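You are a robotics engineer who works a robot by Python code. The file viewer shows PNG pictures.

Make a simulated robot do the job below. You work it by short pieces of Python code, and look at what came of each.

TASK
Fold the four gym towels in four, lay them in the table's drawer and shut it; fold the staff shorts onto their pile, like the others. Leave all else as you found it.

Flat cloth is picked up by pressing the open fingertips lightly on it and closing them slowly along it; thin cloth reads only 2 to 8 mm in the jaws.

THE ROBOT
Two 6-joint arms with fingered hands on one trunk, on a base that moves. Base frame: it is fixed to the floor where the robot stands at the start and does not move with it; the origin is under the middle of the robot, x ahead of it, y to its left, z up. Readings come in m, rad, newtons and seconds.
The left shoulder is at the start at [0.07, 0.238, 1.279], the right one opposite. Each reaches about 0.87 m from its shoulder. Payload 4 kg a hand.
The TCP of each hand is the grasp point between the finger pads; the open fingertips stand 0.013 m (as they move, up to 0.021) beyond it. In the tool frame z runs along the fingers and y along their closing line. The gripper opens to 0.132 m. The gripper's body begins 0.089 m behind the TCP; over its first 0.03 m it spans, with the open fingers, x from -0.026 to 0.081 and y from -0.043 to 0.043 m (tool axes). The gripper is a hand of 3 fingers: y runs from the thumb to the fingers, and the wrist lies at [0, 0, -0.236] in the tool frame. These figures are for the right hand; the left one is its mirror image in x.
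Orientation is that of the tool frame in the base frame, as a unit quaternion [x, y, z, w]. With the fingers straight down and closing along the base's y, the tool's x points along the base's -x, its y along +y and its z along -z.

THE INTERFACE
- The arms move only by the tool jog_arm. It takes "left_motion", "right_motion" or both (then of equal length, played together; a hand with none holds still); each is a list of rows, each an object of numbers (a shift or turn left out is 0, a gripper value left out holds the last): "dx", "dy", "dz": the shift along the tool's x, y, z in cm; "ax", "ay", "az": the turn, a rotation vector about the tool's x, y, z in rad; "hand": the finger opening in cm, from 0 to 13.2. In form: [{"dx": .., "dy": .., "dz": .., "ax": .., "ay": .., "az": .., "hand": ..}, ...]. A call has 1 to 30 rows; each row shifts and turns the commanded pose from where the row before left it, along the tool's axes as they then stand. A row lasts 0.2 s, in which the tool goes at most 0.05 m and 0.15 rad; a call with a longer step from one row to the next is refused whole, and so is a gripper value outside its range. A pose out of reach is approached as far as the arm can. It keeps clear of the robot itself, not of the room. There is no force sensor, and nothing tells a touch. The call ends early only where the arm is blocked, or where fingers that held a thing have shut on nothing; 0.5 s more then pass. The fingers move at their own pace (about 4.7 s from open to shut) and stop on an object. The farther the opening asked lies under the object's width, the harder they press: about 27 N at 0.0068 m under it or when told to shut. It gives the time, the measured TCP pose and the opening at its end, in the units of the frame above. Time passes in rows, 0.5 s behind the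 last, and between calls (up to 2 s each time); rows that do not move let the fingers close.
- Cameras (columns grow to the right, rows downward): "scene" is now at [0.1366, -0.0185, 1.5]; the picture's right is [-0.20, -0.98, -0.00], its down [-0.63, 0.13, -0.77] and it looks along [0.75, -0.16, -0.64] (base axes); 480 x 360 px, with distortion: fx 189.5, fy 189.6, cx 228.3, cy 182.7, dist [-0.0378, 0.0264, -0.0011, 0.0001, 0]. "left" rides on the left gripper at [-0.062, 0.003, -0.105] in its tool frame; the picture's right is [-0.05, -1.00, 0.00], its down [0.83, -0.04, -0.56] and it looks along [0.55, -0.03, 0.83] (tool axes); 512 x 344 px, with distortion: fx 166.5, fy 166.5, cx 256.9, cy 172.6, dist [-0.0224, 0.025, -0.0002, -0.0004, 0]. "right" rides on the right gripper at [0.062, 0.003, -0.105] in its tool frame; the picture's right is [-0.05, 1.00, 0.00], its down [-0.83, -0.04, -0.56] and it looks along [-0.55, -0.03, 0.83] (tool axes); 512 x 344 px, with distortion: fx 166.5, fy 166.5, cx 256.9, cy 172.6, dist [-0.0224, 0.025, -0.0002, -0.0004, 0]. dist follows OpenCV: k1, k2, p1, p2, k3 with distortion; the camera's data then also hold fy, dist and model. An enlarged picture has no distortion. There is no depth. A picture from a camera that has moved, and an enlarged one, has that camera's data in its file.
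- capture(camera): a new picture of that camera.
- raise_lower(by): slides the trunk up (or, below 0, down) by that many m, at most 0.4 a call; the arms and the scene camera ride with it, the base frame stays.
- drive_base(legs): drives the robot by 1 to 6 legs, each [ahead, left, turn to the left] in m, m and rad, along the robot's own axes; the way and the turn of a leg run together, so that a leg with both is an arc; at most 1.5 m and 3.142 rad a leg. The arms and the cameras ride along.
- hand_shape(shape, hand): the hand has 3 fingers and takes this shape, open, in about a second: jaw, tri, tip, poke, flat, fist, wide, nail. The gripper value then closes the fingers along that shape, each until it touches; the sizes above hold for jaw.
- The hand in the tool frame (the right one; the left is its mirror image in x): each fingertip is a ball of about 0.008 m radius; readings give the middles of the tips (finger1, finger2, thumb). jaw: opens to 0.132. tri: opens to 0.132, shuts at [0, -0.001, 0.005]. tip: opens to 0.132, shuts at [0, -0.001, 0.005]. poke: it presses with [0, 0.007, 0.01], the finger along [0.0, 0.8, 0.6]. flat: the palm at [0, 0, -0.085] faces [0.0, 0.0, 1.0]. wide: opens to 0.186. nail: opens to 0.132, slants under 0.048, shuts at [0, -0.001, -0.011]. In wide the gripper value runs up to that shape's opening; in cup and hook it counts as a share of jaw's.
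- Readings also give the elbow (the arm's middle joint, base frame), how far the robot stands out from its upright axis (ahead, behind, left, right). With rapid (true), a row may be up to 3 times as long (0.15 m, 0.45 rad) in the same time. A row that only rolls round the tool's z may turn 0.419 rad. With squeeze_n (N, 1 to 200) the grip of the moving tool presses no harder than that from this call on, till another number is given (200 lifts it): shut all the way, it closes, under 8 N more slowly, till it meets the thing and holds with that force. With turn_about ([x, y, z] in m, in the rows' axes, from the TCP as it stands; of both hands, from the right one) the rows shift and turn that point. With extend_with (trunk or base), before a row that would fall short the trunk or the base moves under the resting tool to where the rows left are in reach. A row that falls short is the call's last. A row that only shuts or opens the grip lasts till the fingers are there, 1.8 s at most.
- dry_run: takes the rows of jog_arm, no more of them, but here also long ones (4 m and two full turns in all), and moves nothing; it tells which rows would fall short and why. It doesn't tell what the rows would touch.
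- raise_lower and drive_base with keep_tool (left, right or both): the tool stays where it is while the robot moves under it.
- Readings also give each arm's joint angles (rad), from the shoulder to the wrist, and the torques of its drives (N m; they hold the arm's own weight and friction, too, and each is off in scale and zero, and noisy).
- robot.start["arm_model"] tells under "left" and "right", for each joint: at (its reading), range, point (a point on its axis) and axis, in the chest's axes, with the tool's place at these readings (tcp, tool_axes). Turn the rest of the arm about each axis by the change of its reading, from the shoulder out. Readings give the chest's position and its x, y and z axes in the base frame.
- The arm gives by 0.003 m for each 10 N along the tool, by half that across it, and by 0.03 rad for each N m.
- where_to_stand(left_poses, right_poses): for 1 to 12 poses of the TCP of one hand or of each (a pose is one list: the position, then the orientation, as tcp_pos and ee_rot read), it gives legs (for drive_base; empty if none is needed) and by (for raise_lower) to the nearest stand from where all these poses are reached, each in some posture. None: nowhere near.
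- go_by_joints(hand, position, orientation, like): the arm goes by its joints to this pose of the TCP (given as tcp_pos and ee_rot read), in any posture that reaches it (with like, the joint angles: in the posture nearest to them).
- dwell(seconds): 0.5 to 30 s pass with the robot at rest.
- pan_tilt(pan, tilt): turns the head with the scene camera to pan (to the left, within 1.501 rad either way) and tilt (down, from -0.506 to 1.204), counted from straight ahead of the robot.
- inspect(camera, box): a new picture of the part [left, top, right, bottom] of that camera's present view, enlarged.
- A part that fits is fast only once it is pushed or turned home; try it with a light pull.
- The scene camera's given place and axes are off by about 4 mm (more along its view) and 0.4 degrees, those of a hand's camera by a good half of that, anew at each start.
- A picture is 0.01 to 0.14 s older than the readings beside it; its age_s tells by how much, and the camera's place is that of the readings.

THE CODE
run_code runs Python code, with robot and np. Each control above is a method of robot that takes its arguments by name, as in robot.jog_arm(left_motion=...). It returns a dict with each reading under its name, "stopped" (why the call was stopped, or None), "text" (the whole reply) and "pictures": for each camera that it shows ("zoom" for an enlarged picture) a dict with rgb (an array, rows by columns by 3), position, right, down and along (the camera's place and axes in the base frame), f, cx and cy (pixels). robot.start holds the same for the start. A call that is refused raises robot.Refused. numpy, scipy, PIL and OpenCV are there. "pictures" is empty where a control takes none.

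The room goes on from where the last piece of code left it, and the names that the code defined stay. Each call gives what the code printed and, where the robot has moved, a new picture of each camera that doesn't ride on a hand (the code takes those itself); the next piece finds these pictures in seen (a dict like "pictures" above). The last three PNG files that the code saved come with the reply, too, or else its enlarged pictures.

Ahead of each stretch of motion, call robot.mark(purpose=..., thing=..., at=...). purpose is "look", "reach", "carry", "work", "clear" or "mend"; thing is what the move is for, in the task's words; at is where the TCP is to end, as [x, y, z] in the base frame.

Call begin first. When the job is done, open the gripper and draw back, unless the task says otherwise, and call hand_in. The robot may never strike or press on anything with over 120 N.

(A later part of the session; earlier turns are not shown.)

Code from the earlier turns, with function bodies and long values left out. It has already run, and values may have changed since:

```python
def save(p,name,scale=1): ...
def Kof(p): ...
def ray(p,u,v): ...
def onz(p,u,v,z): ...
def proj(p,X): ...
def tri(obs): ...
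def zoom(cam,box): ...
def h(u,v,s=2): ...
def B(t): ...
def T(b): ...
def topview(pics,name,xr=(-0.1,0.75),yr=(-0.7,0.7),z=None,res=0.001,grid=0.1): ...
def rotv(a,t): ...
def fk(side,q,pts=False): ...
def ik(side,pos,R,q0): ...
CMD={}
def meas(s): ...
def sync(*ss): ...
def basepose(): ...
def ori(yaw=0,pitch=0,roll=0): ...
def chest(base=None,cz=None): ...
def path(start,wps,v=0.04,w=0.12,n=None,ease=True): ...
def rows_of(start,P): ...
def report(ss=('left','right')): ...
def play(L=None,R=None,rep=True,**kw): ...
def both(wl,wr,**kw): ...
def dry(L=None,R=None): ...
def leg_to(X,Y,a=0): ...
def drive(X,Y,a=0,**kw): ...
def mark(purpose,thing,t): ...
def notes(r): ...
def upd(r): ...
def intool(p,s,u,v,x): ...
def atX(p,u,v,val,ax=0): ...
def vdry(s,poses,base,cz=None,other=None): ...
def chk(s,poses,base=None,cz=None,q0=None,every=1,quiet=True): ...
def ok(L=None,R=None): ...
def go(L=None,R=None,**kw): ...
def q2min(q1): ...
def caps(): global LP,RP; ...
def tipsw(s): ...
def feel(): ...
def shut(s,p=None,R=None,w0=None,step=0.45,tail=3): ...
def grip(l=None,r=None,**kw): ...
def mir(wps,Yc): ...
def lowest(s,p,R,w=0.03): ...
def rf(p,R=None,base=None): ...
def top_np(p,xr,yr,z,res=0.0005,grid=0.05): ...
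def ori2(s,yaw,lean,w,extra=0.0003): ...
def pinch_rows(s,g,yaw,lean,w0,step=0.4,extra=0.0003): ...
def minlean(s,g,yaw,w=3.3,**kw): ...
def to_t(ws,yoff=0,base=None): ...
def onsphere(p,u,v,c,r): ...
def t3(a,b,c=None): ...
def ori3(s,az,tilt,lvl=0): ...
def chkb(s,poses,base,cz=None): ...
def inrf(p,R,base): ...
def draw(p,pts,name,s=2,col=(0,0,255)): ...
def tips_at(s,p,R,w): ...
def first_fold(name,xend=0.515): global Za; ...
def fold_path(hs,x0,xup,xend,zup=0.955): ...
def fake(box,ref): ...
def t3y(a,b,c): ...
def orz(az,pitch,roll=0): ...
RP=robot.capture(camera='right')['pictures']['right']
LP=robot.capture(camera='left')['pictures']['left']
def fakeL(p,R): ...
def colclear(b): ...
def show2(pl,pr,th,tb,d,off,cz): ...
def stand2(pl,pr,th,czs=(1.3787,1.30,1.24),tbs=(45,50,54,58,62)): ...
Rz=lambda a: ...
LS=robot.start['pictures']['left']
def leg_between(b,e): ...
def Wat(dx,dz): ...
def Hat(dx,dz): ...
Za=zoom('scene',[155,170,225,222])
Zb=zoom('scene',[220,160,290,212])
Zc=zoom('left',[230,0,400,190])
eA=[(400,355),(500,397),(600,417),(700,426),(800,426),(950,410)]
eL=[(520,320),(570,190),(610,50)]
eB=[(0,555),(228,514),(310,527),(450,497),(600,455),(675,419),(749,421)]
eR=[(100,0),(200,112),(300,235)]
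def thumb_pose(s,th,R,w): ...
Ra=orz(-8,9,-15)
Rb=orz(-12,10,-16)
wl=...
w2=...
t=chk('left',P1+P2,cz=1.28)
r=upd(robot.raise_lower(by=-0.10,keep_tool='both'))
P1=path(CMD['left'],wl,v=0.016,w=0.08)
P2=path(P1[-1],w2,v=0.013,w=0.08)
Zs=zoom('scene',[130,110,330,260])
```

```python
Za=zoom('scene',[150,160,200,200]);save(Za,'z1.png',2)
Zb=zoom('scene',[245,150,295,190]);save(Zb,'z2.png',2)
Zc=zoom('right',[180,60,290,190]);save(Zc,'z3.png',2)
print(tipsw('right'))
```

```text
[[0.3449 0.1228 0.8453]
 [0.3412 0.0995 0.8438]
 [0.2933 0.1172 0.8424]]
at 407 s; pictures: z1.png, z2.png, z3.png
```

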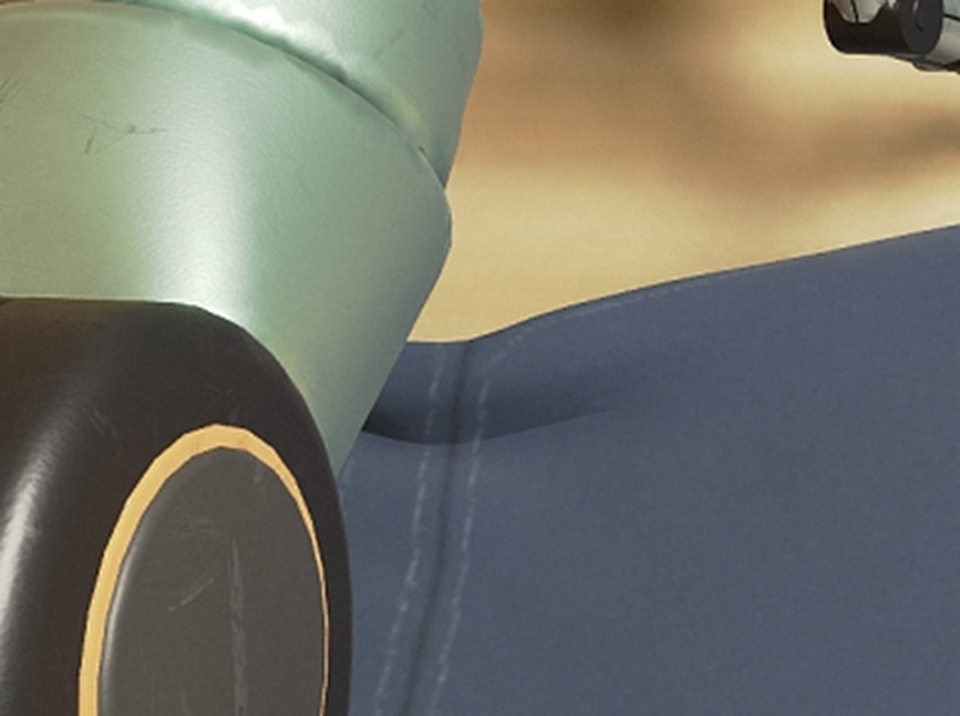

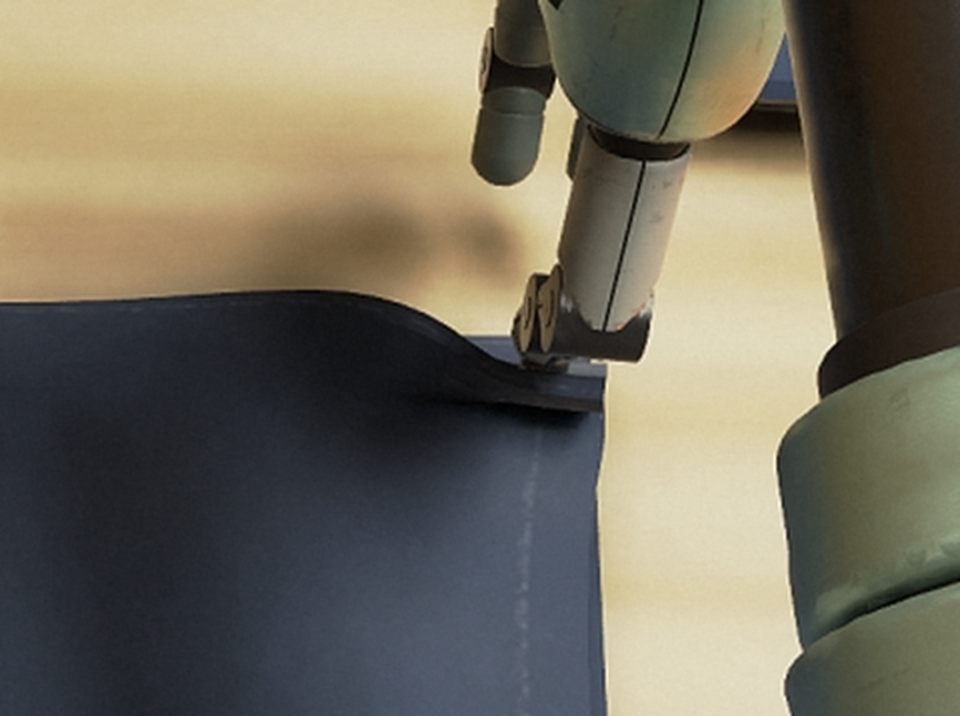

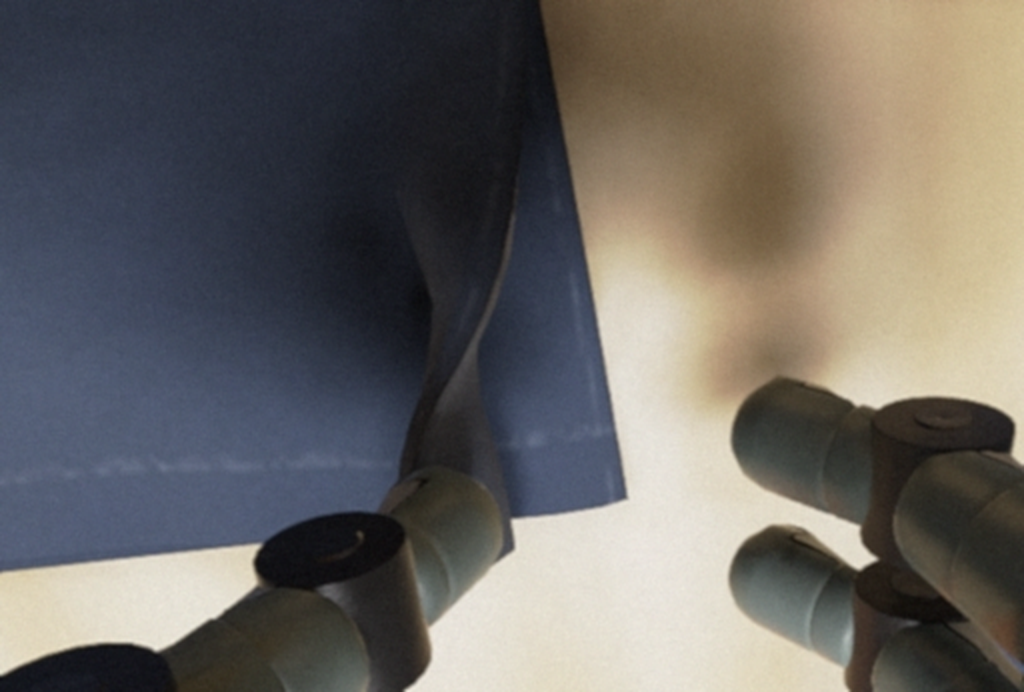

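```python
WS=6.0
sl=np.array([0.176,0.527,0.817]);sr=np.array([0.222,0.155,0.817]);piv=np.array([0.04,0.127,0]);
def slide(s,p,ang,lean,dz=0):
    return (piv+Rz(np.radians(ang))@(p-piv)+[0,0,dz],ori2(s,-6.5+ang,lean,WS),WS)
for L in(0,4,8):
    print(L,chk('left',[slide('left',sl,a,L) for a in(0,-6,-12,-18)]),chk('right',[slide('right',sr,a,L) for a in(0,-6,-12,-18)]))
LL,LR=2,6
wl=[([0.29,0.455,0.865],orz(-9,6,-9),WS),slide('left',sl,0,LL,0.025)]
wr=[([0.322,0.118,0.878],orz(-7,8,2),4.0),([0.27,0.138,0.878],orz(-7,6,4),5.2),slide('right',sr,0,LR,0.025)]
PL,PR=both(wl,wr,v=0.018,w=0.08)
print(len(PL),chk('left',PL),chk('right',PR))
mark('reach','staff shorts',sr)
go(PL,PR)
caps()
Zs=zoom('scene',[130,130,330,280]);save(Zs,'z1.png',2)
```

```text
0 err 0.000 lim 0.12 body 0.06 step 0.24 err 0.000 lim 0.17 body -0.03 step 0.10
4 err 0.000 lim 0.12 body 0.11 step 0.25 err 0.000 lim 0.20 body 0.01 step 0.10
8 err 0.000 lim 0.13 body 0.14 step 0.26 err 0.000 lim 0.21 body 0.04 step 0.10
15 err 0.000 lim 0.04 body 0.08 step 0.13 err 0.000 lim 0.12 body 0.02 step 0.07
left pos [0.1763 0.5275 0.8418] err mm [ 0.3  0.5 -0.2] rot [-0.001 -0.002 -0.007] w 0.06 q [ 0.25 -0.05  1.74 -0.01 -1.97 -0.12]
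right pos [0.222  0.1548 0.8407] err mm [-0.  -0.2 -1.3] rot [-0.006 -0.002  0.005] w 0.0585 q [ 0.36 -0.16  1.56 -0.06 -1.87  0.14]
base [-0.3061  0.3176 -0.0005] chest z 1.2815 t 409.9
at 410 s; pictures: scene, l.png, r.png, z1.png
```

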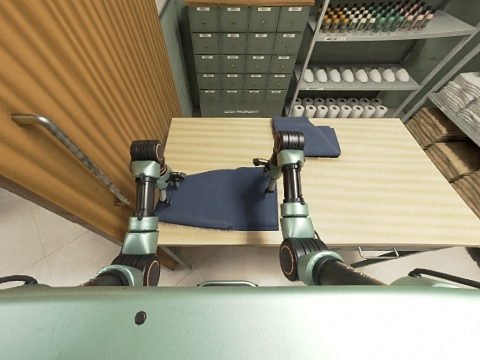

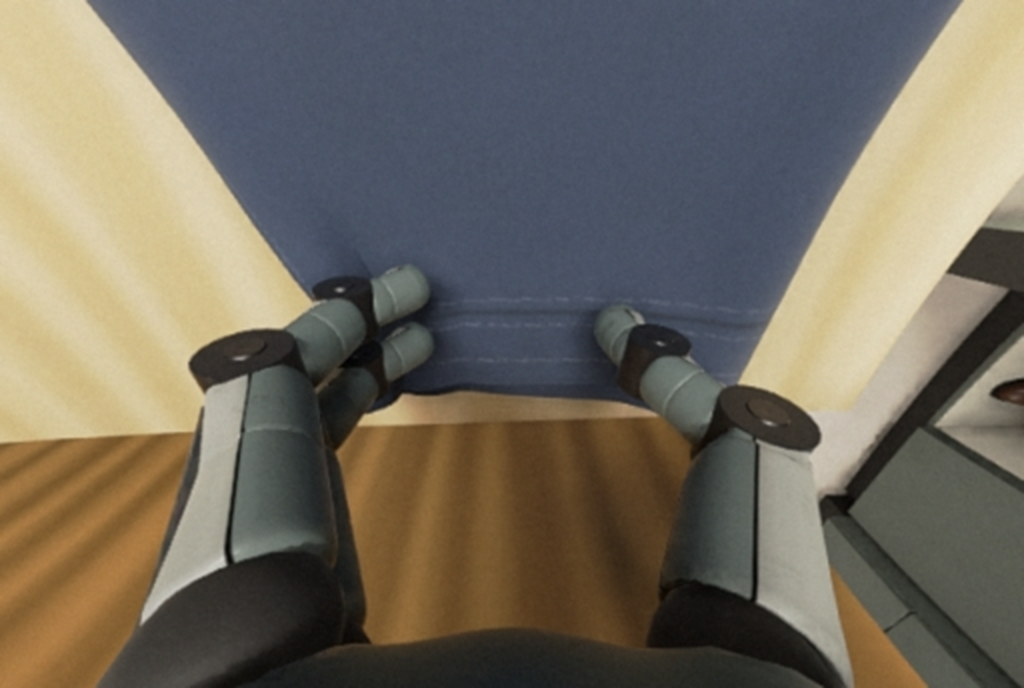

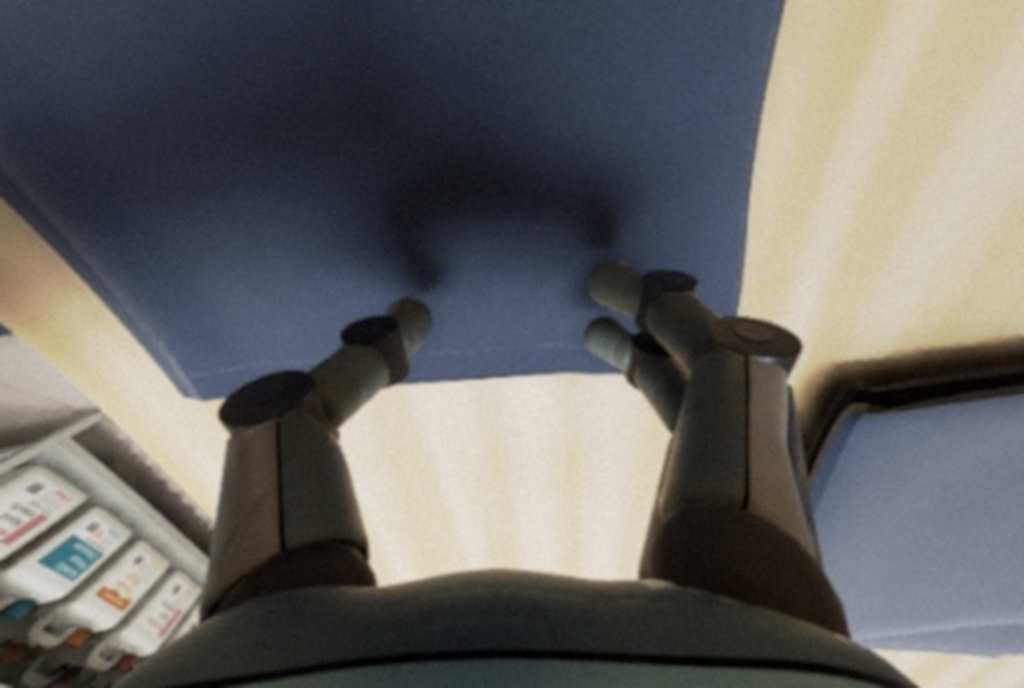

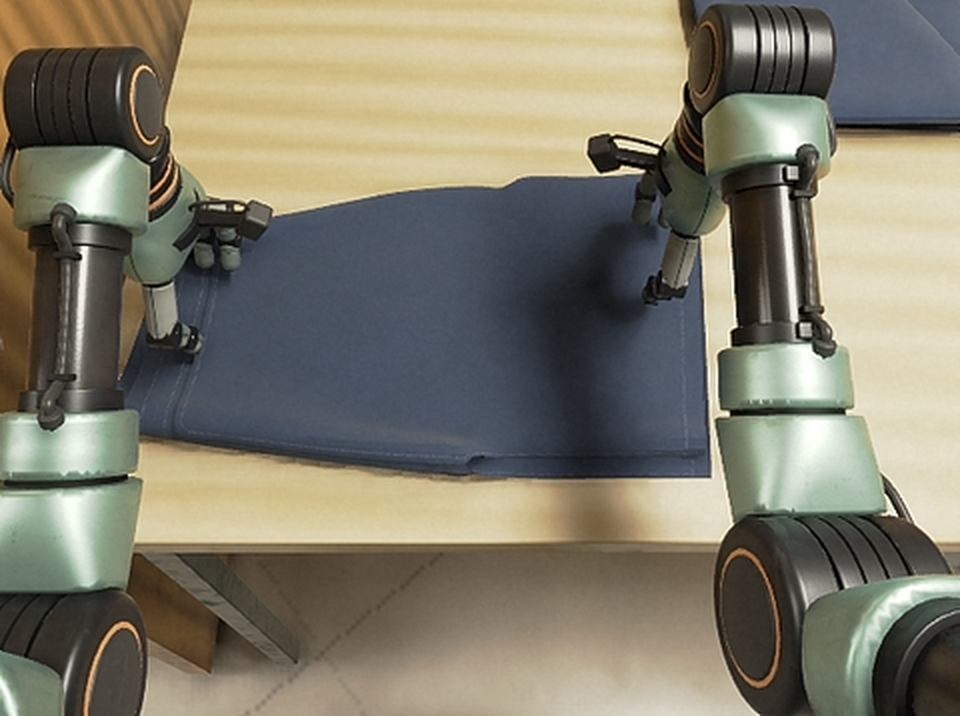

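```python
wc0=np.array([0.066,0.593,0.818]);th0=83.5
for ang in(-14,-19,-24):
    th=th0+ang;a=np.array([np.cos(np.radians(th)),np.sin(np.radians(th)),0]);rr=np.array([a[1],-a[0],0])
    wc=piv+Rz(np.radians(ang))@(wc0-piv);M=wc-0.255*a
    pl,pr=M+0.04*rr,M+0.26*rr
    print(th,wc.round(3),pl.round(3),pr.round(3),'outer mid',(M+0.29*rr).round(3),'outer hem',(wc-0.48*a+0.33*rr).round(3))
    for r_ in stand2(pl,pr,th,czs=(1.2815,),tbs=(42,46,50,54,58))[:4]: print('   ',r_)
```

```text
69.5 [0.178 0.573 0.818] [0.126 0.32  0.818] [0.332 0.243 0.818] outer mid [0.36  0.232 0.818] outer hem [0.319 0.008 0.818]
    (6, 12, np.float64(-0.053), 1.2815, array([-0.132, -0.212,  0.873]), [6, 6])
    (12, 12, np.float64(-0.068), 1.2815, array([-0.148, -0.199,  0.873]), [12, 0])
    (12, 18, np.float64(-0.04), 1.2815, array([-0.119, -0.196,  0.873]), [12, 6])
    (18, 18, np.float64(-0.121), 1.2815, array([-0.183, -0.143,  0.733]), [18, 0])
64.5 [0.216 0.559 0.818] [0.143 0.312 0.818] [0.341 0.217 0.818] outer mid [0.368 0.204 0.818] outer hem [ 0.308 -0.016  0.818]
    (0, 0, np.float64(-0.041), 1.2815, array([-0.128, -0.245,  0.942]), [0, 0])
    (0, 0, np.float64(-0.04), 1.2815, array([-0.12 , -0.229,  0.873]), [0, 0])
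    (6, 6, np.float64(-0.083), 1.2815, array([-0.153, -0.202,  0.803]), [6, 0])
    (6, 6, np.float64(-0.056), 1.2815, array([-0.135, -0.216,  0.873]), [6, 0])
59.5 [0.253 0.542 0.818] [0.158 0.302 0.818] [0.348 0.19  0.818] outer mid [0.374 0.175 0.818] outer hem [ 0.294 -0.039  0.818]
    (0, 0, np.float64(-0.112), 1.2815, array([-0.173, -0.192,  0.733]), [0, 0])
    (0, 0, np.float64(-0.073), 1.2815, array([-0.152, -0.236,  0.873]), [0, 0])
    (0, 0, np.float64(-0.071), 1.2815, array([-0.142, -0.22 ,  0.803]), [0, 0])
    (0, 0, np.float64(-0.061), 1.2815, array([-0.117, -0.263,  0.942]), [0, 0])
at 410 s; pictures: none, as the robot has not moved
```

```python
ANG=-25
print(chk('left',[slide('left',sl,a,LL) for a in np.linspace(0,ANG,8)]),chk('right',[slide('right',sr,a,LR) for a in np.linspace(0,ANG,8)]))
PL=path(CMD['left'],[slide('left',sl,0,LL,0.008),slide('left',sl,0,LL,-0.0005)],n=4)
PR=path(CMD['right'],[slide('right',sr,0,LR,0.008),slide('right',sr,0,LR,-0.0005)],n=4)
angs=[0,-0.6,-1.8,-3.2,-4.6,-5.6,-6]
PL+=[list(slide('left',sl,a,LL,-0.0005)) for a in angs];PR+=[list(slide('right',sr,a,LR,-0.0005)) for a in angs]
mark('work','staff shorts',slide('left',sl,ANG,LL)[0])
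go(PL,PR);feel()
caps()
Zs=zoom('scene',[130,130,330,280]);save(Zs,'z1.png',2)
```

```text
err 0.000 lim 0.12 body 0.09 step 0.24 err 0.000 lim 0.21 body 0.03 step 0.06
left pos [0.2166 0.5122 0.8187] err mm [-0.5  1.6  2.2] rot [ 0.004  0.001 -0.002] w 0.0592 q [ 0.36 -0.09  1.5  -0.05 -1.85 -0.2 ]
right pos [0.2233 0.1369 0.8182] err mm [-0.6  1.1  1.7] rot [-0.001  0.     0.004] w 0.0595 q [ 0.35 -0.1   1.51 -0.   -1.8   0.25]
base [-0.3061  0.3176 -0.0005] chest z 1.2815 t 412.6
left tips [[-0.012, 0.0376, 0.0047], [0.0117, 0.0368, 0.0056], [0.0, -0.0384, 0.0038]] tq [8.43, -1.75, 0.02, 4.59, 0.27, 0.54, -0.08] tipz [0.8152 0.8135 0.8141]
right tips [[0.0122, 0.0368, 0.0051], [-0.0125, 0.038, 0.0048], [0.0002, -0.0388, 0.0039]] tq [9.73, 0.16, -0.46, 3.82, -0.43, 0.08, 0.04] tipz [0.8156 0.8134 0.8131]
at 413 s; pictures: scene, l.png, r.png, z1.png
```

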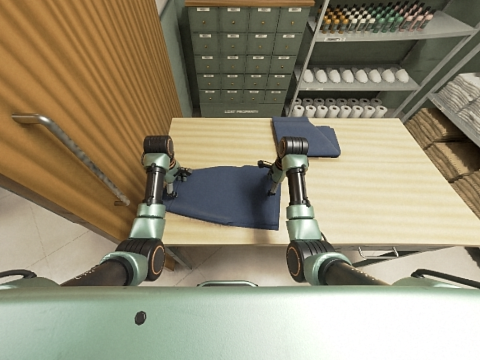

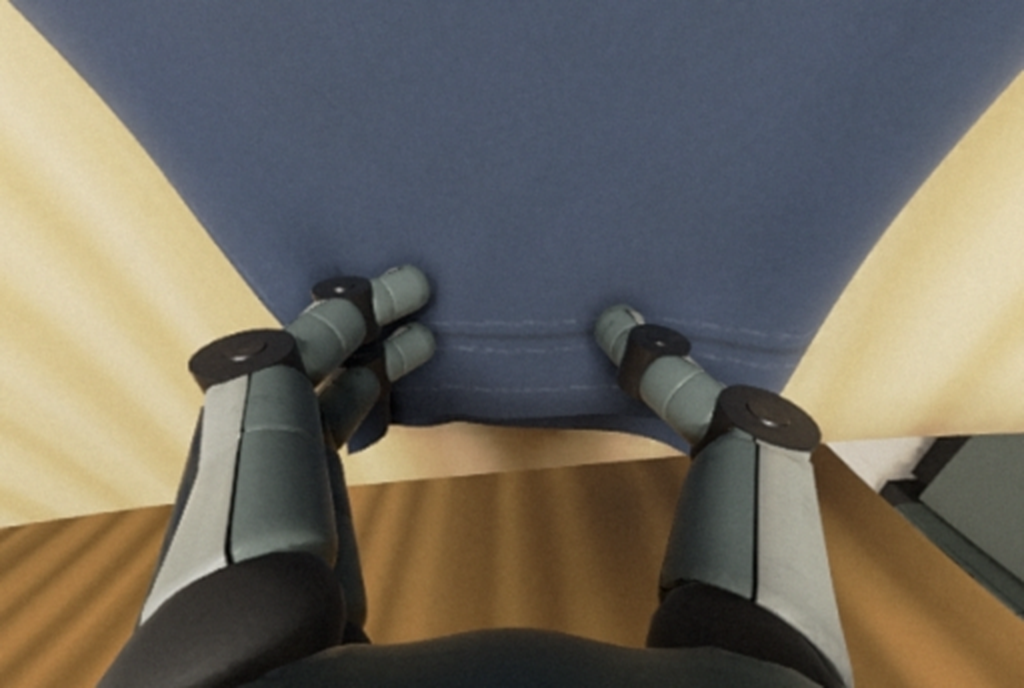

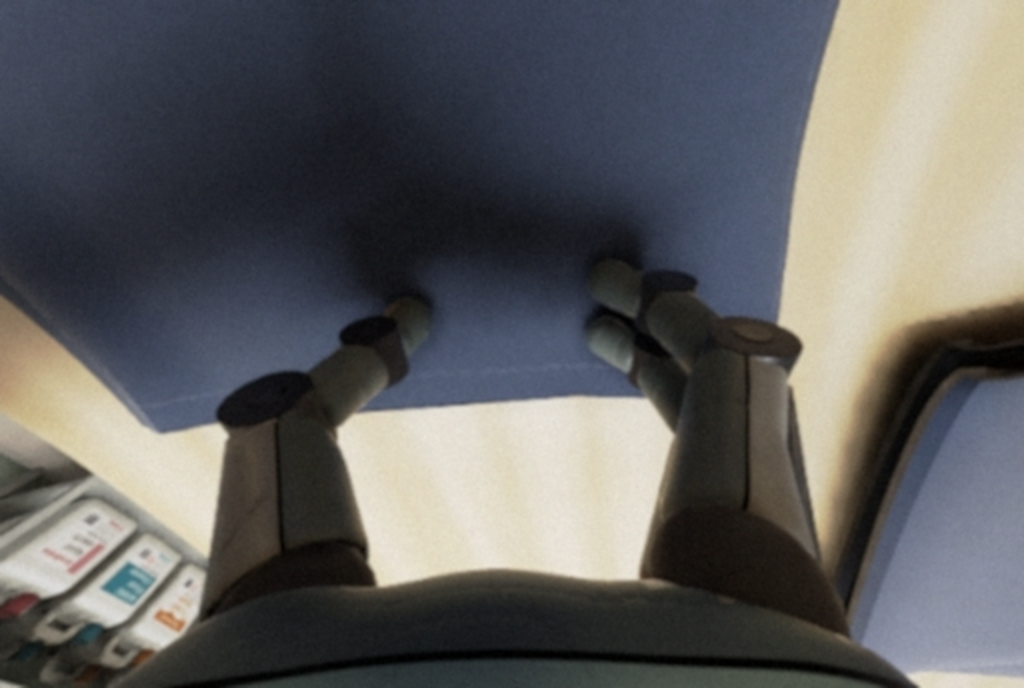

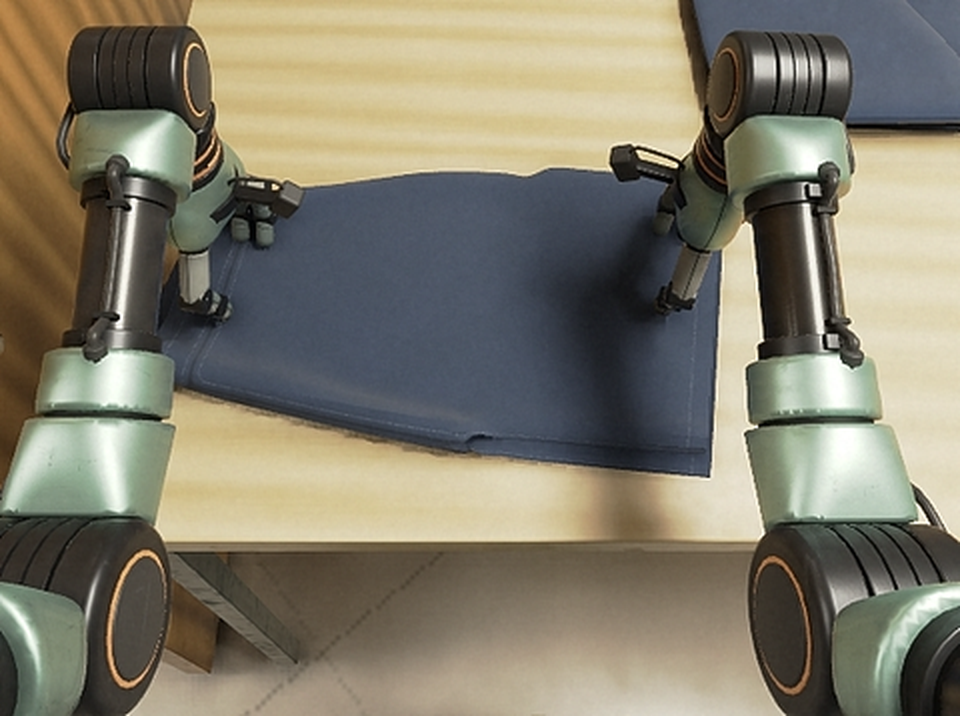

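```python
u=np.linspace(0,1,14)[1:];angs=-6+(ANG+6)*(3*u**2-2*u**3)
PL=[list(slide('left',sl,a,LL,0.0003)) for a in angs];PR=[list(slide('right',sr,a,LR,0.0003)) for a in angs]
go(PL,PR)
pl_,Rl_,_=slide('left',sl,ANG,LL,0.03);pr_,Rr_,_=slide('right',sr,ANG,LR,0.03)
mark('clear','staff shorts',pl_)
PL,PR=both([(pl_,Rl_,5.5)],[(pr_,Rr_,5.5)],n=3);go(PL,PR)
caps()
Zs=zoom('scene',[150,125,330,260]);save(Zs,'z1.png',2)
for uv in((600,500),(615,600),(620,640),(575,630)):
    o,d=ray(LS,*h(*uv));t=(-0.07-o[0])/d[0];t2=(0.1-o[0])/d[0];print(uv,(o+t*d).round(3),(o+t2*d).round(3))
print(LS['position'])
```

```text
left pos [0.3336 0.4337 0.8185] err mm [1.3 1.7 1.2] rot [ 0.009 -0.006  0.003] w 0.0595 q [ 0.87 -0.19  0.65 -0.09 -1.51 -0.4 ]
right pos [0.2167 0.0759 0.8185] err mm [-0.1  0.4  1.2] rot [-0.005  0.003  0.002] w 0.0592 q [ 0.3   0.05  1.58  0.12 -1.8   0.57]
base [-0.3061  0.3176 -0.0005] chest z 1.2815 t 415.9
STOPPED: stopped in row 3 (left hand): the held thing left the tool; the commanded pose is now the measured one
clock: 417.0
left_tcp_pos: [1.1723, 0.2763, 0.8459]
left_ee_rot: [0.929, 0.37, -0.009, 0.016]
left_gripper_width: 0.0535
left_shape: jaw
left_fingertips: [[-0.0119, 0.0348, 0.005], [0.0122, 0.0339, 0.0051], [-0.0006, -0.0363, 0.0038]]
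left_joint angles: [0.845, -0.199, 0.0, 0.775, -0.098, -1.616, -0.408]
left_joint torques: [16.33, -2.41, -0.04, 5.78, 0.1, -0.06, 0.03]
left_elbow: [0.881, 0.414, 1.096]
right_tcp_pos: [0.9664, -0.0375, 0.8461]
right_ee_rot: [0.927, 0.371, 0.052, -0.002]
right_gripper_width: 0.054
right_shape: jaw
right_fingertips: [[0.0129, 0.0346, 0.0058], [-0.0121, 0.0351, 0.
left pos [0.3335 0.4313 0.8459] err mm [ 1.2 -0.7 -1.1] rot [ 0.005 -0.004  0.001] w 0.0535 q [ 0.84 -0.2   0.78 -0.1  -1.62 -0.41]
right pos [0.2165 0.0747 0.8461] err mm [-0.3 -0.7 -0.9] rot [-0.007  0.002  0.002] w 0.054 q [ 0.32  0.05  1.65  0.12 -1.89  0.57]
base [-0.3061  0.3175 -0.0005] chest z 1.2814 t 417.0
(600, 500) [-0.07   0.053  0.584] [0.1   0.11  0.689]
(615, 600) [-0.07   0.065  0.738] [0.1   0.118 0.797]
(620, 640) [-0.07   0.069  0.782] [0.1   0.121 0.827]
(575, 630) [-0.07   0.128  0.773] [0.1   0.162 0.821]
[0.4946 0.2407 0.9324]
at 417 s; pictures: scene, l.png, r.png, z1.png
```

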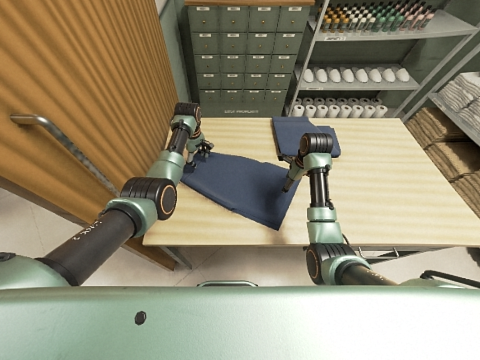

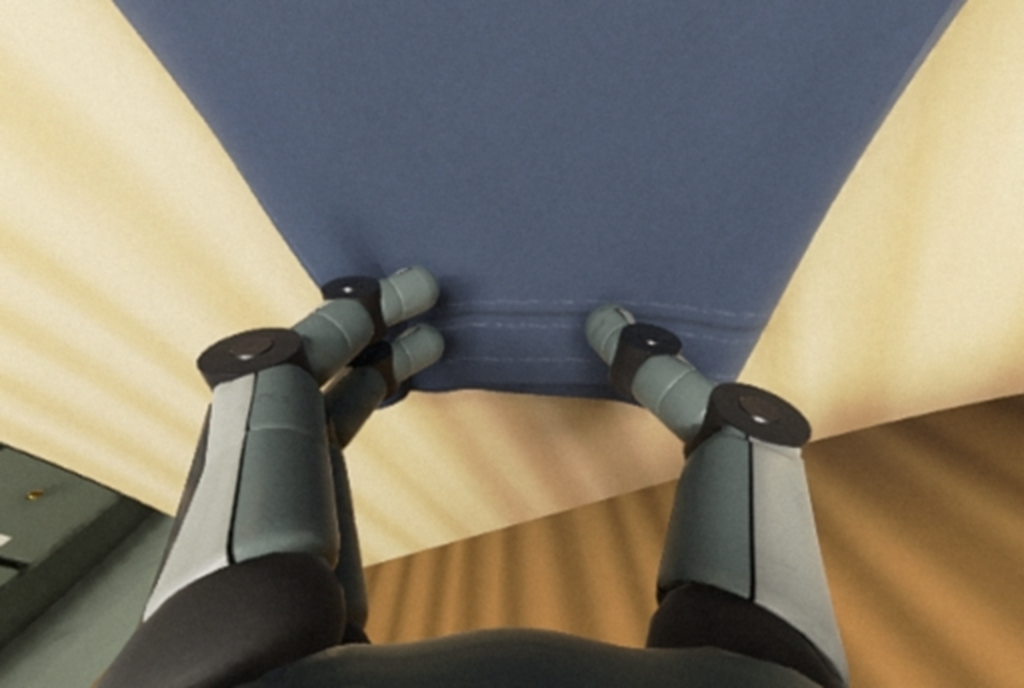

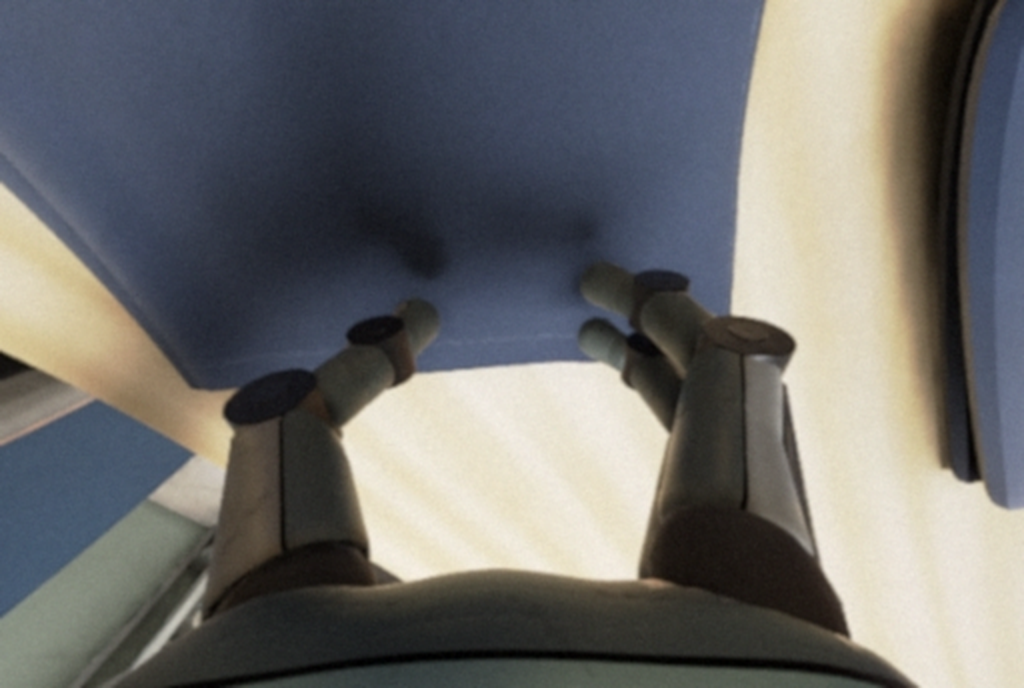

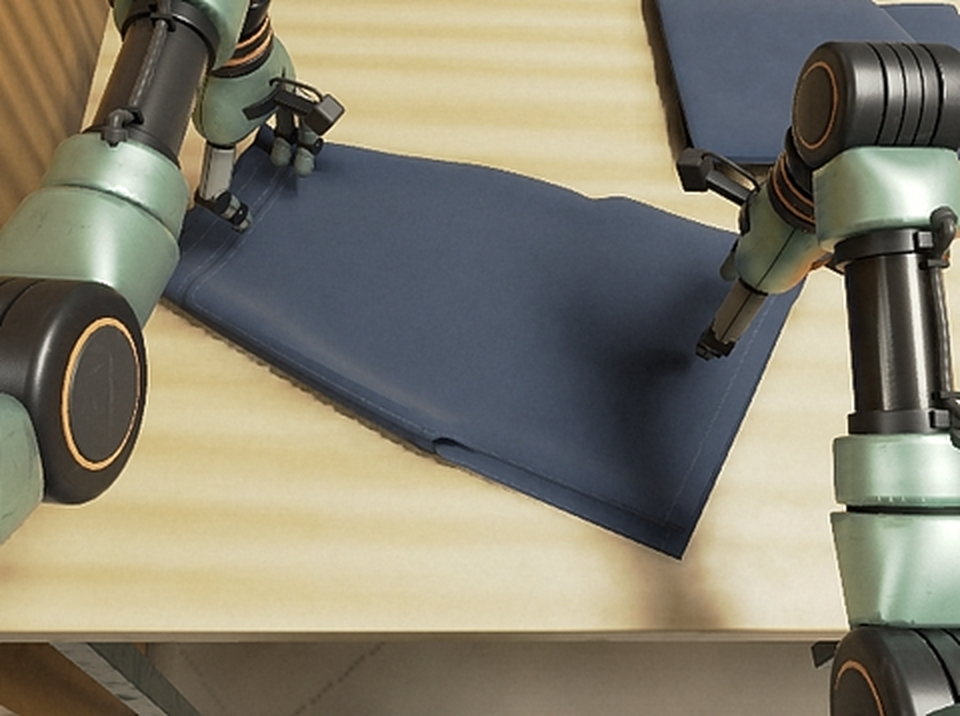

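```python
sync()
topview(Zs,'t.png',(-0.05,0.52),(-0.1,0.6),z=0.806,res=0.0006,grid=0.05)
for n,uv in(('hem in low',(681,559)),('hem in up',(686,527)),('crotch',(437,447)),('band fold',(187,310)),('band out',(322,140)),('notch',(590,197))):
    print(n,T(onz(Zs,*h(*uv),0.806)).round(3))
print('L',[T(onz(LP,*h(*uv),0.811)).round(3) for uv in((420,392),(640,403),(320,285),(768,320))])
print('R',[T(onz(RP,*h(*uv),0.804)).round(3) for uv in((190,387),(580,361),(733,300),(755,50))])
```

```text
hem in low [0.039 0.132 0.806]
hem in up [0.062 0.125 0.806]
crotch [0.123 0.3   0.806]
band fold [0.242 0.499 0.806]
band out [0.423 0.401 0.806]
notch [0.358 0.166 0.806]
L [array([0.409, 0.46 , 0.811]), array([0.304, 0.523, 0.811]), array([0.411, 0.387, 0.811]), array([0.235, 0.501, 0.811])]
R [array([0.045, 0.128, 0.804]), array([0.224, 0.021, 0.804]), array([0.304, 0.008, 0.804]), array([0.337, 0.098, 0.804])]
at 417 s; pictures: t.png
```

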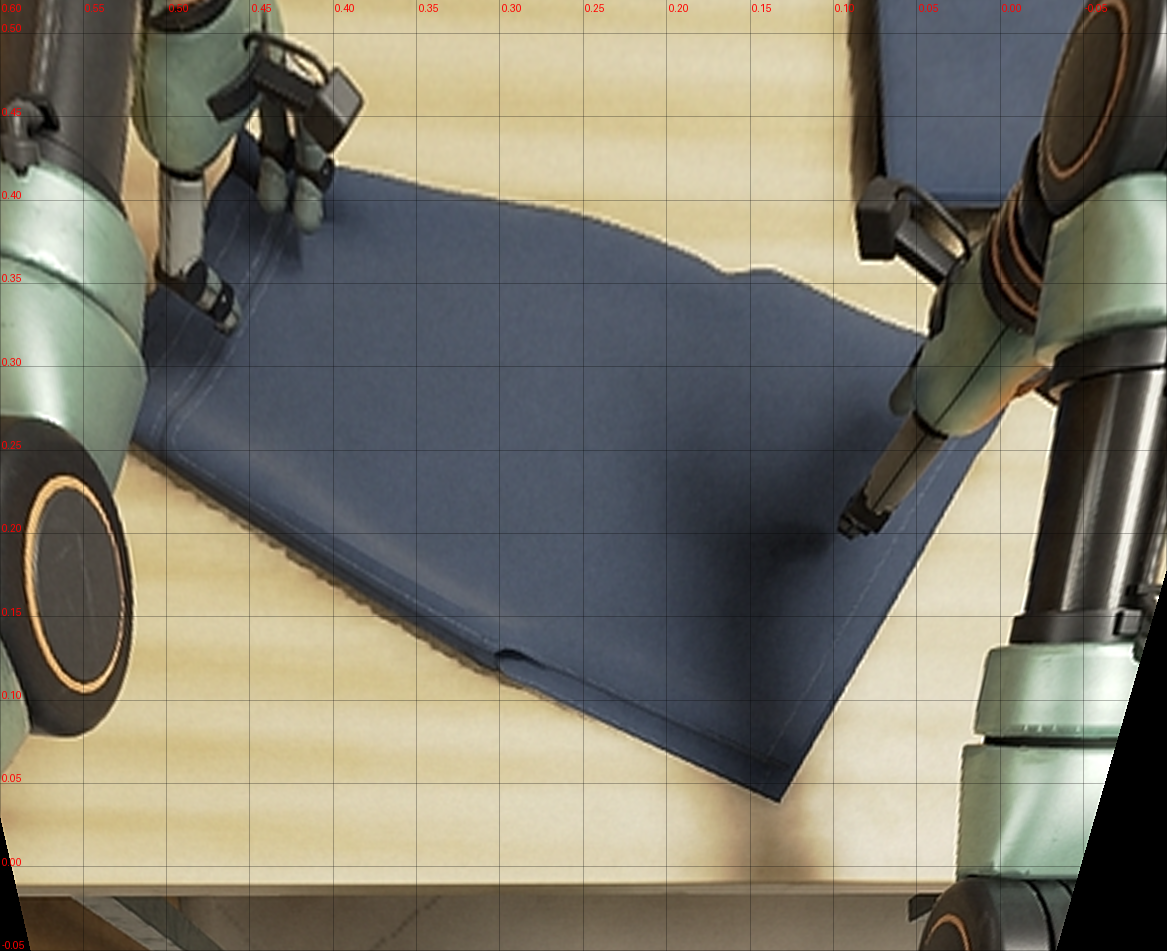

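```python
TH2=59.0;a2=np.array([np.cos(np.radians(TH2)),np.sin(np.radians(TH2)),0]);r2=np.array([a2[1],-a2[0],0])
pl=0.351*a2-0.027*r2+[0,0,0.815];pr=0.351*a2+0.178*r2+[0,0,0.815];print(pl,pr)
for r_ in stand2(pl,pr,TH2,czs=(1.2815,),tbs=(44,48,52,56))[:10]: print('   ',r_)
hs=0.1025
def layp(X_,z,pt,ro): return (np.array([X_,-hs,z]),ori(0,pt,ro))
for cz in(1.378,1.42):
  for bx in(-0.05,-0.09,-0.13):
    out=[]
    for X_,z,pt,ro in((0.715,1.09,38,12),(0.715,1.02,38,12),(0.62,1.01,38,15),(0.48,0.91,42,20),(0.41,0.858,46,24)):
        t=chkb('right',[layp(X_,z,pt,ro)],(bx,0,0),cz).split();out.append('e%s l%s b%s'%(t[1],t[3],t[5]))
    print(cz,bx,out)
```

```text
[0.1576 0.3148 0.815 ] [0.3334 0.2092 0.815 ]
    (0, 0, np.float64(-0.099), 1.2815, array([-0.166, -0.191,  0.768]), [0, 0])
    (0, 0, np.float64(-0.059), 1.2815, array([-0.142, -0.234,  0.908]), [0, 0])
    (0, 0, np.float64(-0.059), 1.2815, array([-0.111, -0.259,  0.908]), [0, 0])
    (0, 0, np.float64(-0.043), 1.2815, array([-0.127, -0.247,  0.908]), [0, 0])
    (0, 0, np.float64(-0.03), 1.2815, array([-0.09 , -0.271,  0.977]), [0, 0])
    (6, 6, np.float64(-0.101), 1.2815, array([-0.176, -0.206,  0.838]), [6, 0])
    (6, 6, np.float64(-0.086), 1.2815, array([-0.161, -0.22 ,  0.838]), [0, 6])
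    (6, 6, np.float64(-0.073), 1.2815, array([-0.148, -0.205,  0.838]), [6, 0])
    (6, 6, np.float64(-0.058), 1.2815, array([-0.133, -0.218,  0.838]), [0, 6])
    (6, 6, np.float64(-0.058), 1.2815, array([-0.118, -0.277,  0.977]), [0, 6])
1.378 -0.05 ['e0.000 l0.22 b0.11', 'e0.000 l0.24 b0.11', 'e0.000 l0.20 b-0.01', 'e0.000 l0.20 b-0.04', 'e0.000 l0.26 b0.02']
1.378 -0.09 ['e0.000 l0.25 b0.18', 'e0.000 l0.26 b0.19', 'e0.000 l0.23 b0.05', 'e0.000 l0.23 b-0.01', 'e0.000 l0.28 b0.03']
1.378 -0.13 ['e0.009 l0.15 b0.28', 'e0.023 l0.15 b0.25', 'e0.000 l0.25 b0.11', 'e0.000 l0.25 b0.01', 'e0.000 l0.29 b0.05']
1.42 -0.05 ['e0.000 l0.23 b0.11', 'e0.000 l0.24 b0.12', 'e0.000 l0.22 b-0.00', 'e0.000 l0.23 b-0.01', 'e0.000 l0.28 b0.04']
1.42 -0.09 ['e0.000 l0.25 b0.18', 'e0.000 l0.15 b0.23', 'e0.000 l0.24 b0.06', 'e0.000 l0.25 b0.01', 'e0.000 l0.29 b0.05']
1.42 -0.13 ['e0.017 l0.15 b0.26', 'e0.035 l0.15 b0.24', 'e0.000 l0.26 b0.12', 'e0.000 l0.27 b0.03', 'e0.000 l0.30 b0.06']
at 417 s; pictures: none, as the robot has not moved
```

```python
W2=4.8;best=[]
mid=(pl+pr)/2
for tb in np.radians((46,48,50,52)):
  for d in(0.60,0.61,0.62,0.63):
    for off in(0.0,0.01,0.02,0.03):
        b=np.r_[mid[:2]-d*np.array([np.cos(tb),np.sin(tb)])-off*np.array([-np.sin(tb),np.cos(tb)]),tb]
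        ms=[]
        for s,p in(('left',pl),('right',pr)):
            c,C=chest(b,1.2815);R=ori2(s,TH2,4,W2);q,e,mg=ik(s,C.T@(p-c),C.T@R,[0.5,-0.1,0,1,0,-1.2,-1.3])
            ms+=[(q[1]-q2min(q[0]))*0.5,(q[3]-0.3)*0.08 if e<0.001 else -1]
        best.append((round(min(ms+[colclear(b)-0.035]),3),b.round(3),np.round(ms,3),round(colclear(b),3)))
best.sort(key=lambda x:-x[0])
for x in best[:5]: print(x)
B2=best[0][1]
b0=basepose()
def carry_back(s,p,R): 
    q,Rq=inrf(p,R,B2);return rf(q,Rq,b0)
tl=carry_back('left',pl+[0,0,0.052],ori2('left',TH2,5,W2));tr=carry_back('right',pr+[0,0,0.052],ori2('right',TH2,5,W2))
PL,PR=both([(CMD['left'][0]+[-0.01,0,0.016],CMD['left'][1],5.3),(tl[0],tl[1],W2)],[(CMD['right'][0]+[0.012,0.012,0.018],CMD['right'][1],5.3),(tr[0],tr[1],W2)],v=0.03,w=0.11)
print(tl[0],tr[0],len(PL),chk('left',PL),chk('right',PR),min(np.linalg.norm(a[0]-b[0]) for a,b in zip(PL,PR)))
print(ok(PL,PR))
```

```text
(np.float64(0.021), array([-0.138, -0.226,  0.873]), array([0.021, 0.058, 0.033, 0.025]), np.float64(0.058))
(np.float64(0.019), array([-0.142, -0.234,  0.908]), array([0.019, 0.047, 0.053, 0.024]), np.float64(0.059))
(np.float64(0.017), array([-0.14 , -0.211,  0.838]), array([0.017, 0.066, 0.02 , 0.029]), np.float64(0.065))
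(np.float64(0.017), array([-0.155, -0.212,  0.838]), array([0.017, 0.06 , 0.039, 0.021]), np.float64(0.08))
(np.float64(0.017), array([-0.147, -0.219,  0.838]), array([0.026, 0.061, 0.034, 0.017]), np.float64(0.072))
[0.2983 0.4381 0.867 ] [0.3302 0.2356 0.867 ] 9 err 0.000 lim 0.19 body 0.04 step 0.10 err 0.000 lim 0.09 body 0.04 step 0.17 0.205
True
at 417 s; pictures: scene
```

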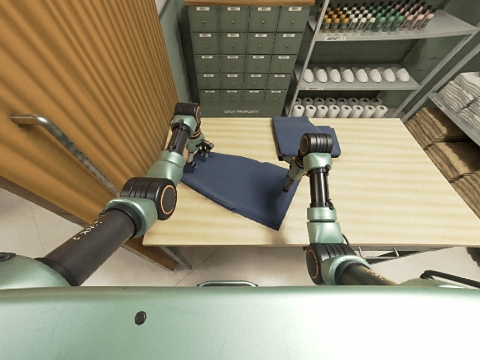

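```python
mark('reach','staff shorts',pr+[0,0,0.05])
go(PL,PR)
r=drive(*B2);print(r.get('stopped'));report()
caps()
Zs=zoom('scene',[150,105,310,225]);save(Zs,'z1.png',2)
print(colclear(basepose()))
```

```text
left pos [0.2977 0.4386 0.8676] err mm [-0.6  0.5  0.6] rot [0.001 0.003 0.003] w 0.0485 q [ 0.64 -0.21  1.2  -0.09 -1.79  0.25]
right pos [0.3304 0.2363 0.8674] err mm [0.2 0.7 0.4] rot [-0.004 -0.001 -0.001] w 0.0478 q [ 0.83 -0.26  0.86 -0.09 -1.66  0.02]
base [-0.3061  0.3176 -0.0005] chest z 1.2815 t 419.3
base [-0.1313 -0.2306  0.8855]
None
left pos [0.1528 0.3161 0.8678] err mm [0. 0. 0.] rot [0. 0. 0.] w 0.0485 q [ 0.64 -0.21  1.2  -0.09 -1.79  0.25]
right pos [0.3306 0.2134 0.8668] err mm [0. 0. 0.] rot [0. 0. 0.] w 0.0478 q [ 0.83 -0.26  0.86 -0.09 -1.66  0.02]
base [-0.1313 -0.2306  0.8855] chest z 1.2815 t 422.5
0.050438703749115264
at 422 s; pictures: scene, l.png, r.png, z1.png
```

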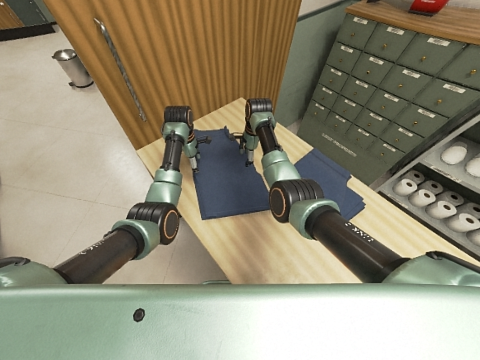

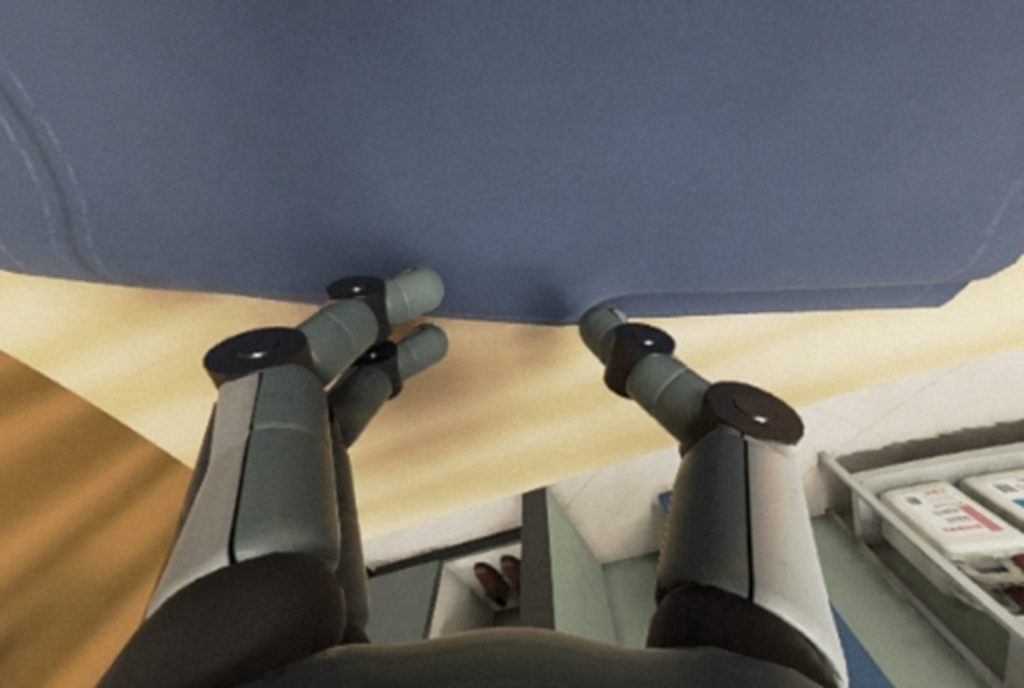

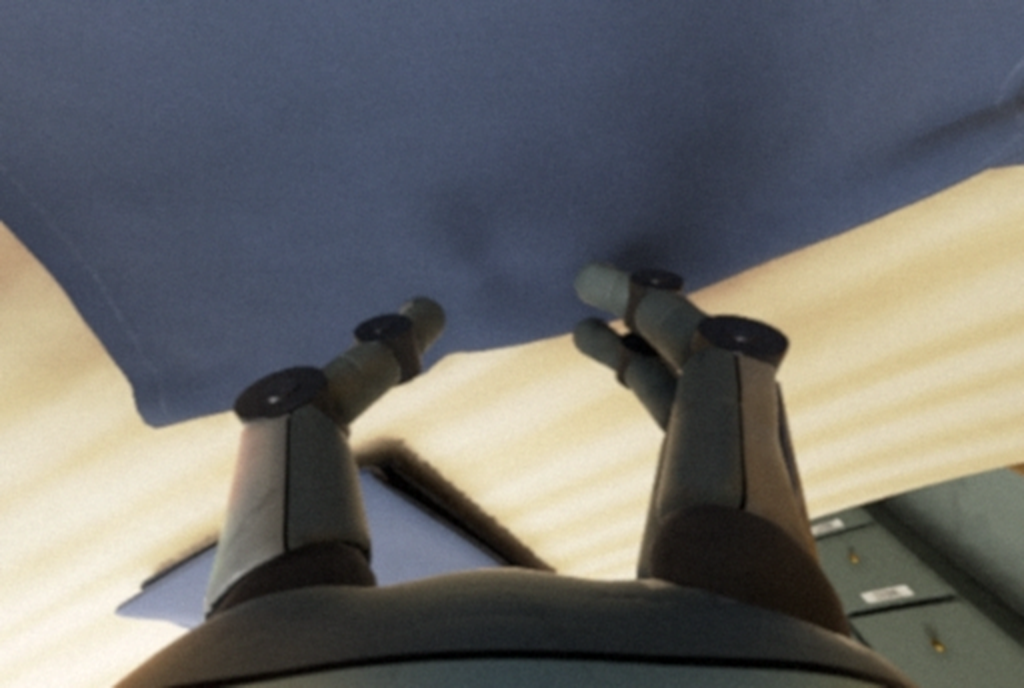

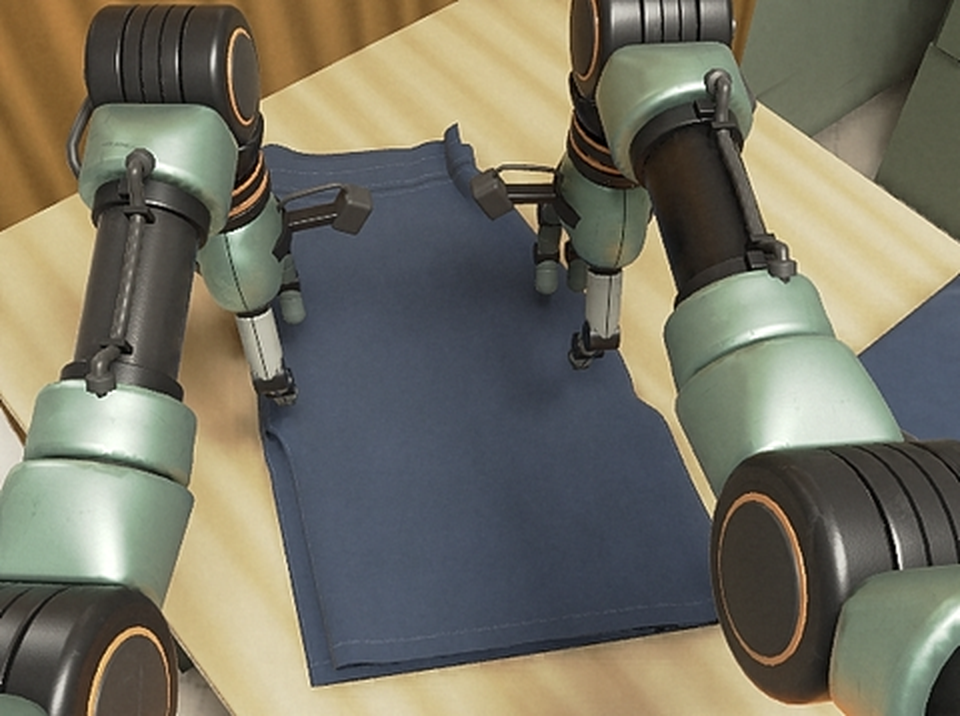

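```python
def sr_(p): return np.round([np.dot(p,a2),np.dot(p,r2)],3)
print('L',[sr_(T(onz(LP,*h(*uv),0.812))) for uv in((110,280),(445,318),(560,324),(640,295),(940,306),(970,282))])
print('R',[sr_(T(onz(RP,*h(*uv),0.805))) for uv in((152,427),(450,353),(570,333),(700,290),(990,170),(0,220))])
print('S',[sr_(T(onz(Zs,*h(*uv),0.806))) for uv in((312,686),(338,668),(715,623),(330,154),(430,143),(640,397),(268,433))])
print([sr_(x) for x in tipsw('left')],[sr_(x) for x in tipsw('right')])
save(zoom('scene',[205,118,245,148]),'z1.png',2)
save(zoom('scene',[195,195,275,225]),'z2.png',2)
```

```text
L [array([ 0.562, -0.049]), array([ 0.388, -0.056]), array([ 0.325, -0.055]), array([ 0.286, -0.035]), array([ 0.137, -0.03 ]), array([ 0.134, -0.018])]
R [array([0.119, 0.261]), array([0.315, 0.217]), array([0.386, 0.208]), array([0.456, 0.185]), array([0.572, 0.136]), array([0.13 , 0.139])]
S [array([ 0.13 , -0.039]), array([ 0.14 , -0.021]), array([0.137, 0.224]), array([0.612, 0.008]), array([0.614, 0.095]), array([0.321, 0.216]), array([ 0.328, -0.058])]
[array([ 0.383, -0.019]), array([ 0.382, -0.044]), array([ 0.317, -0.031])] [array([0.385, 0.161]), array([0.386, 0.185]), array([0.319, 0.174])]
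at 422 s; pictures: z1.png, z2.png
```

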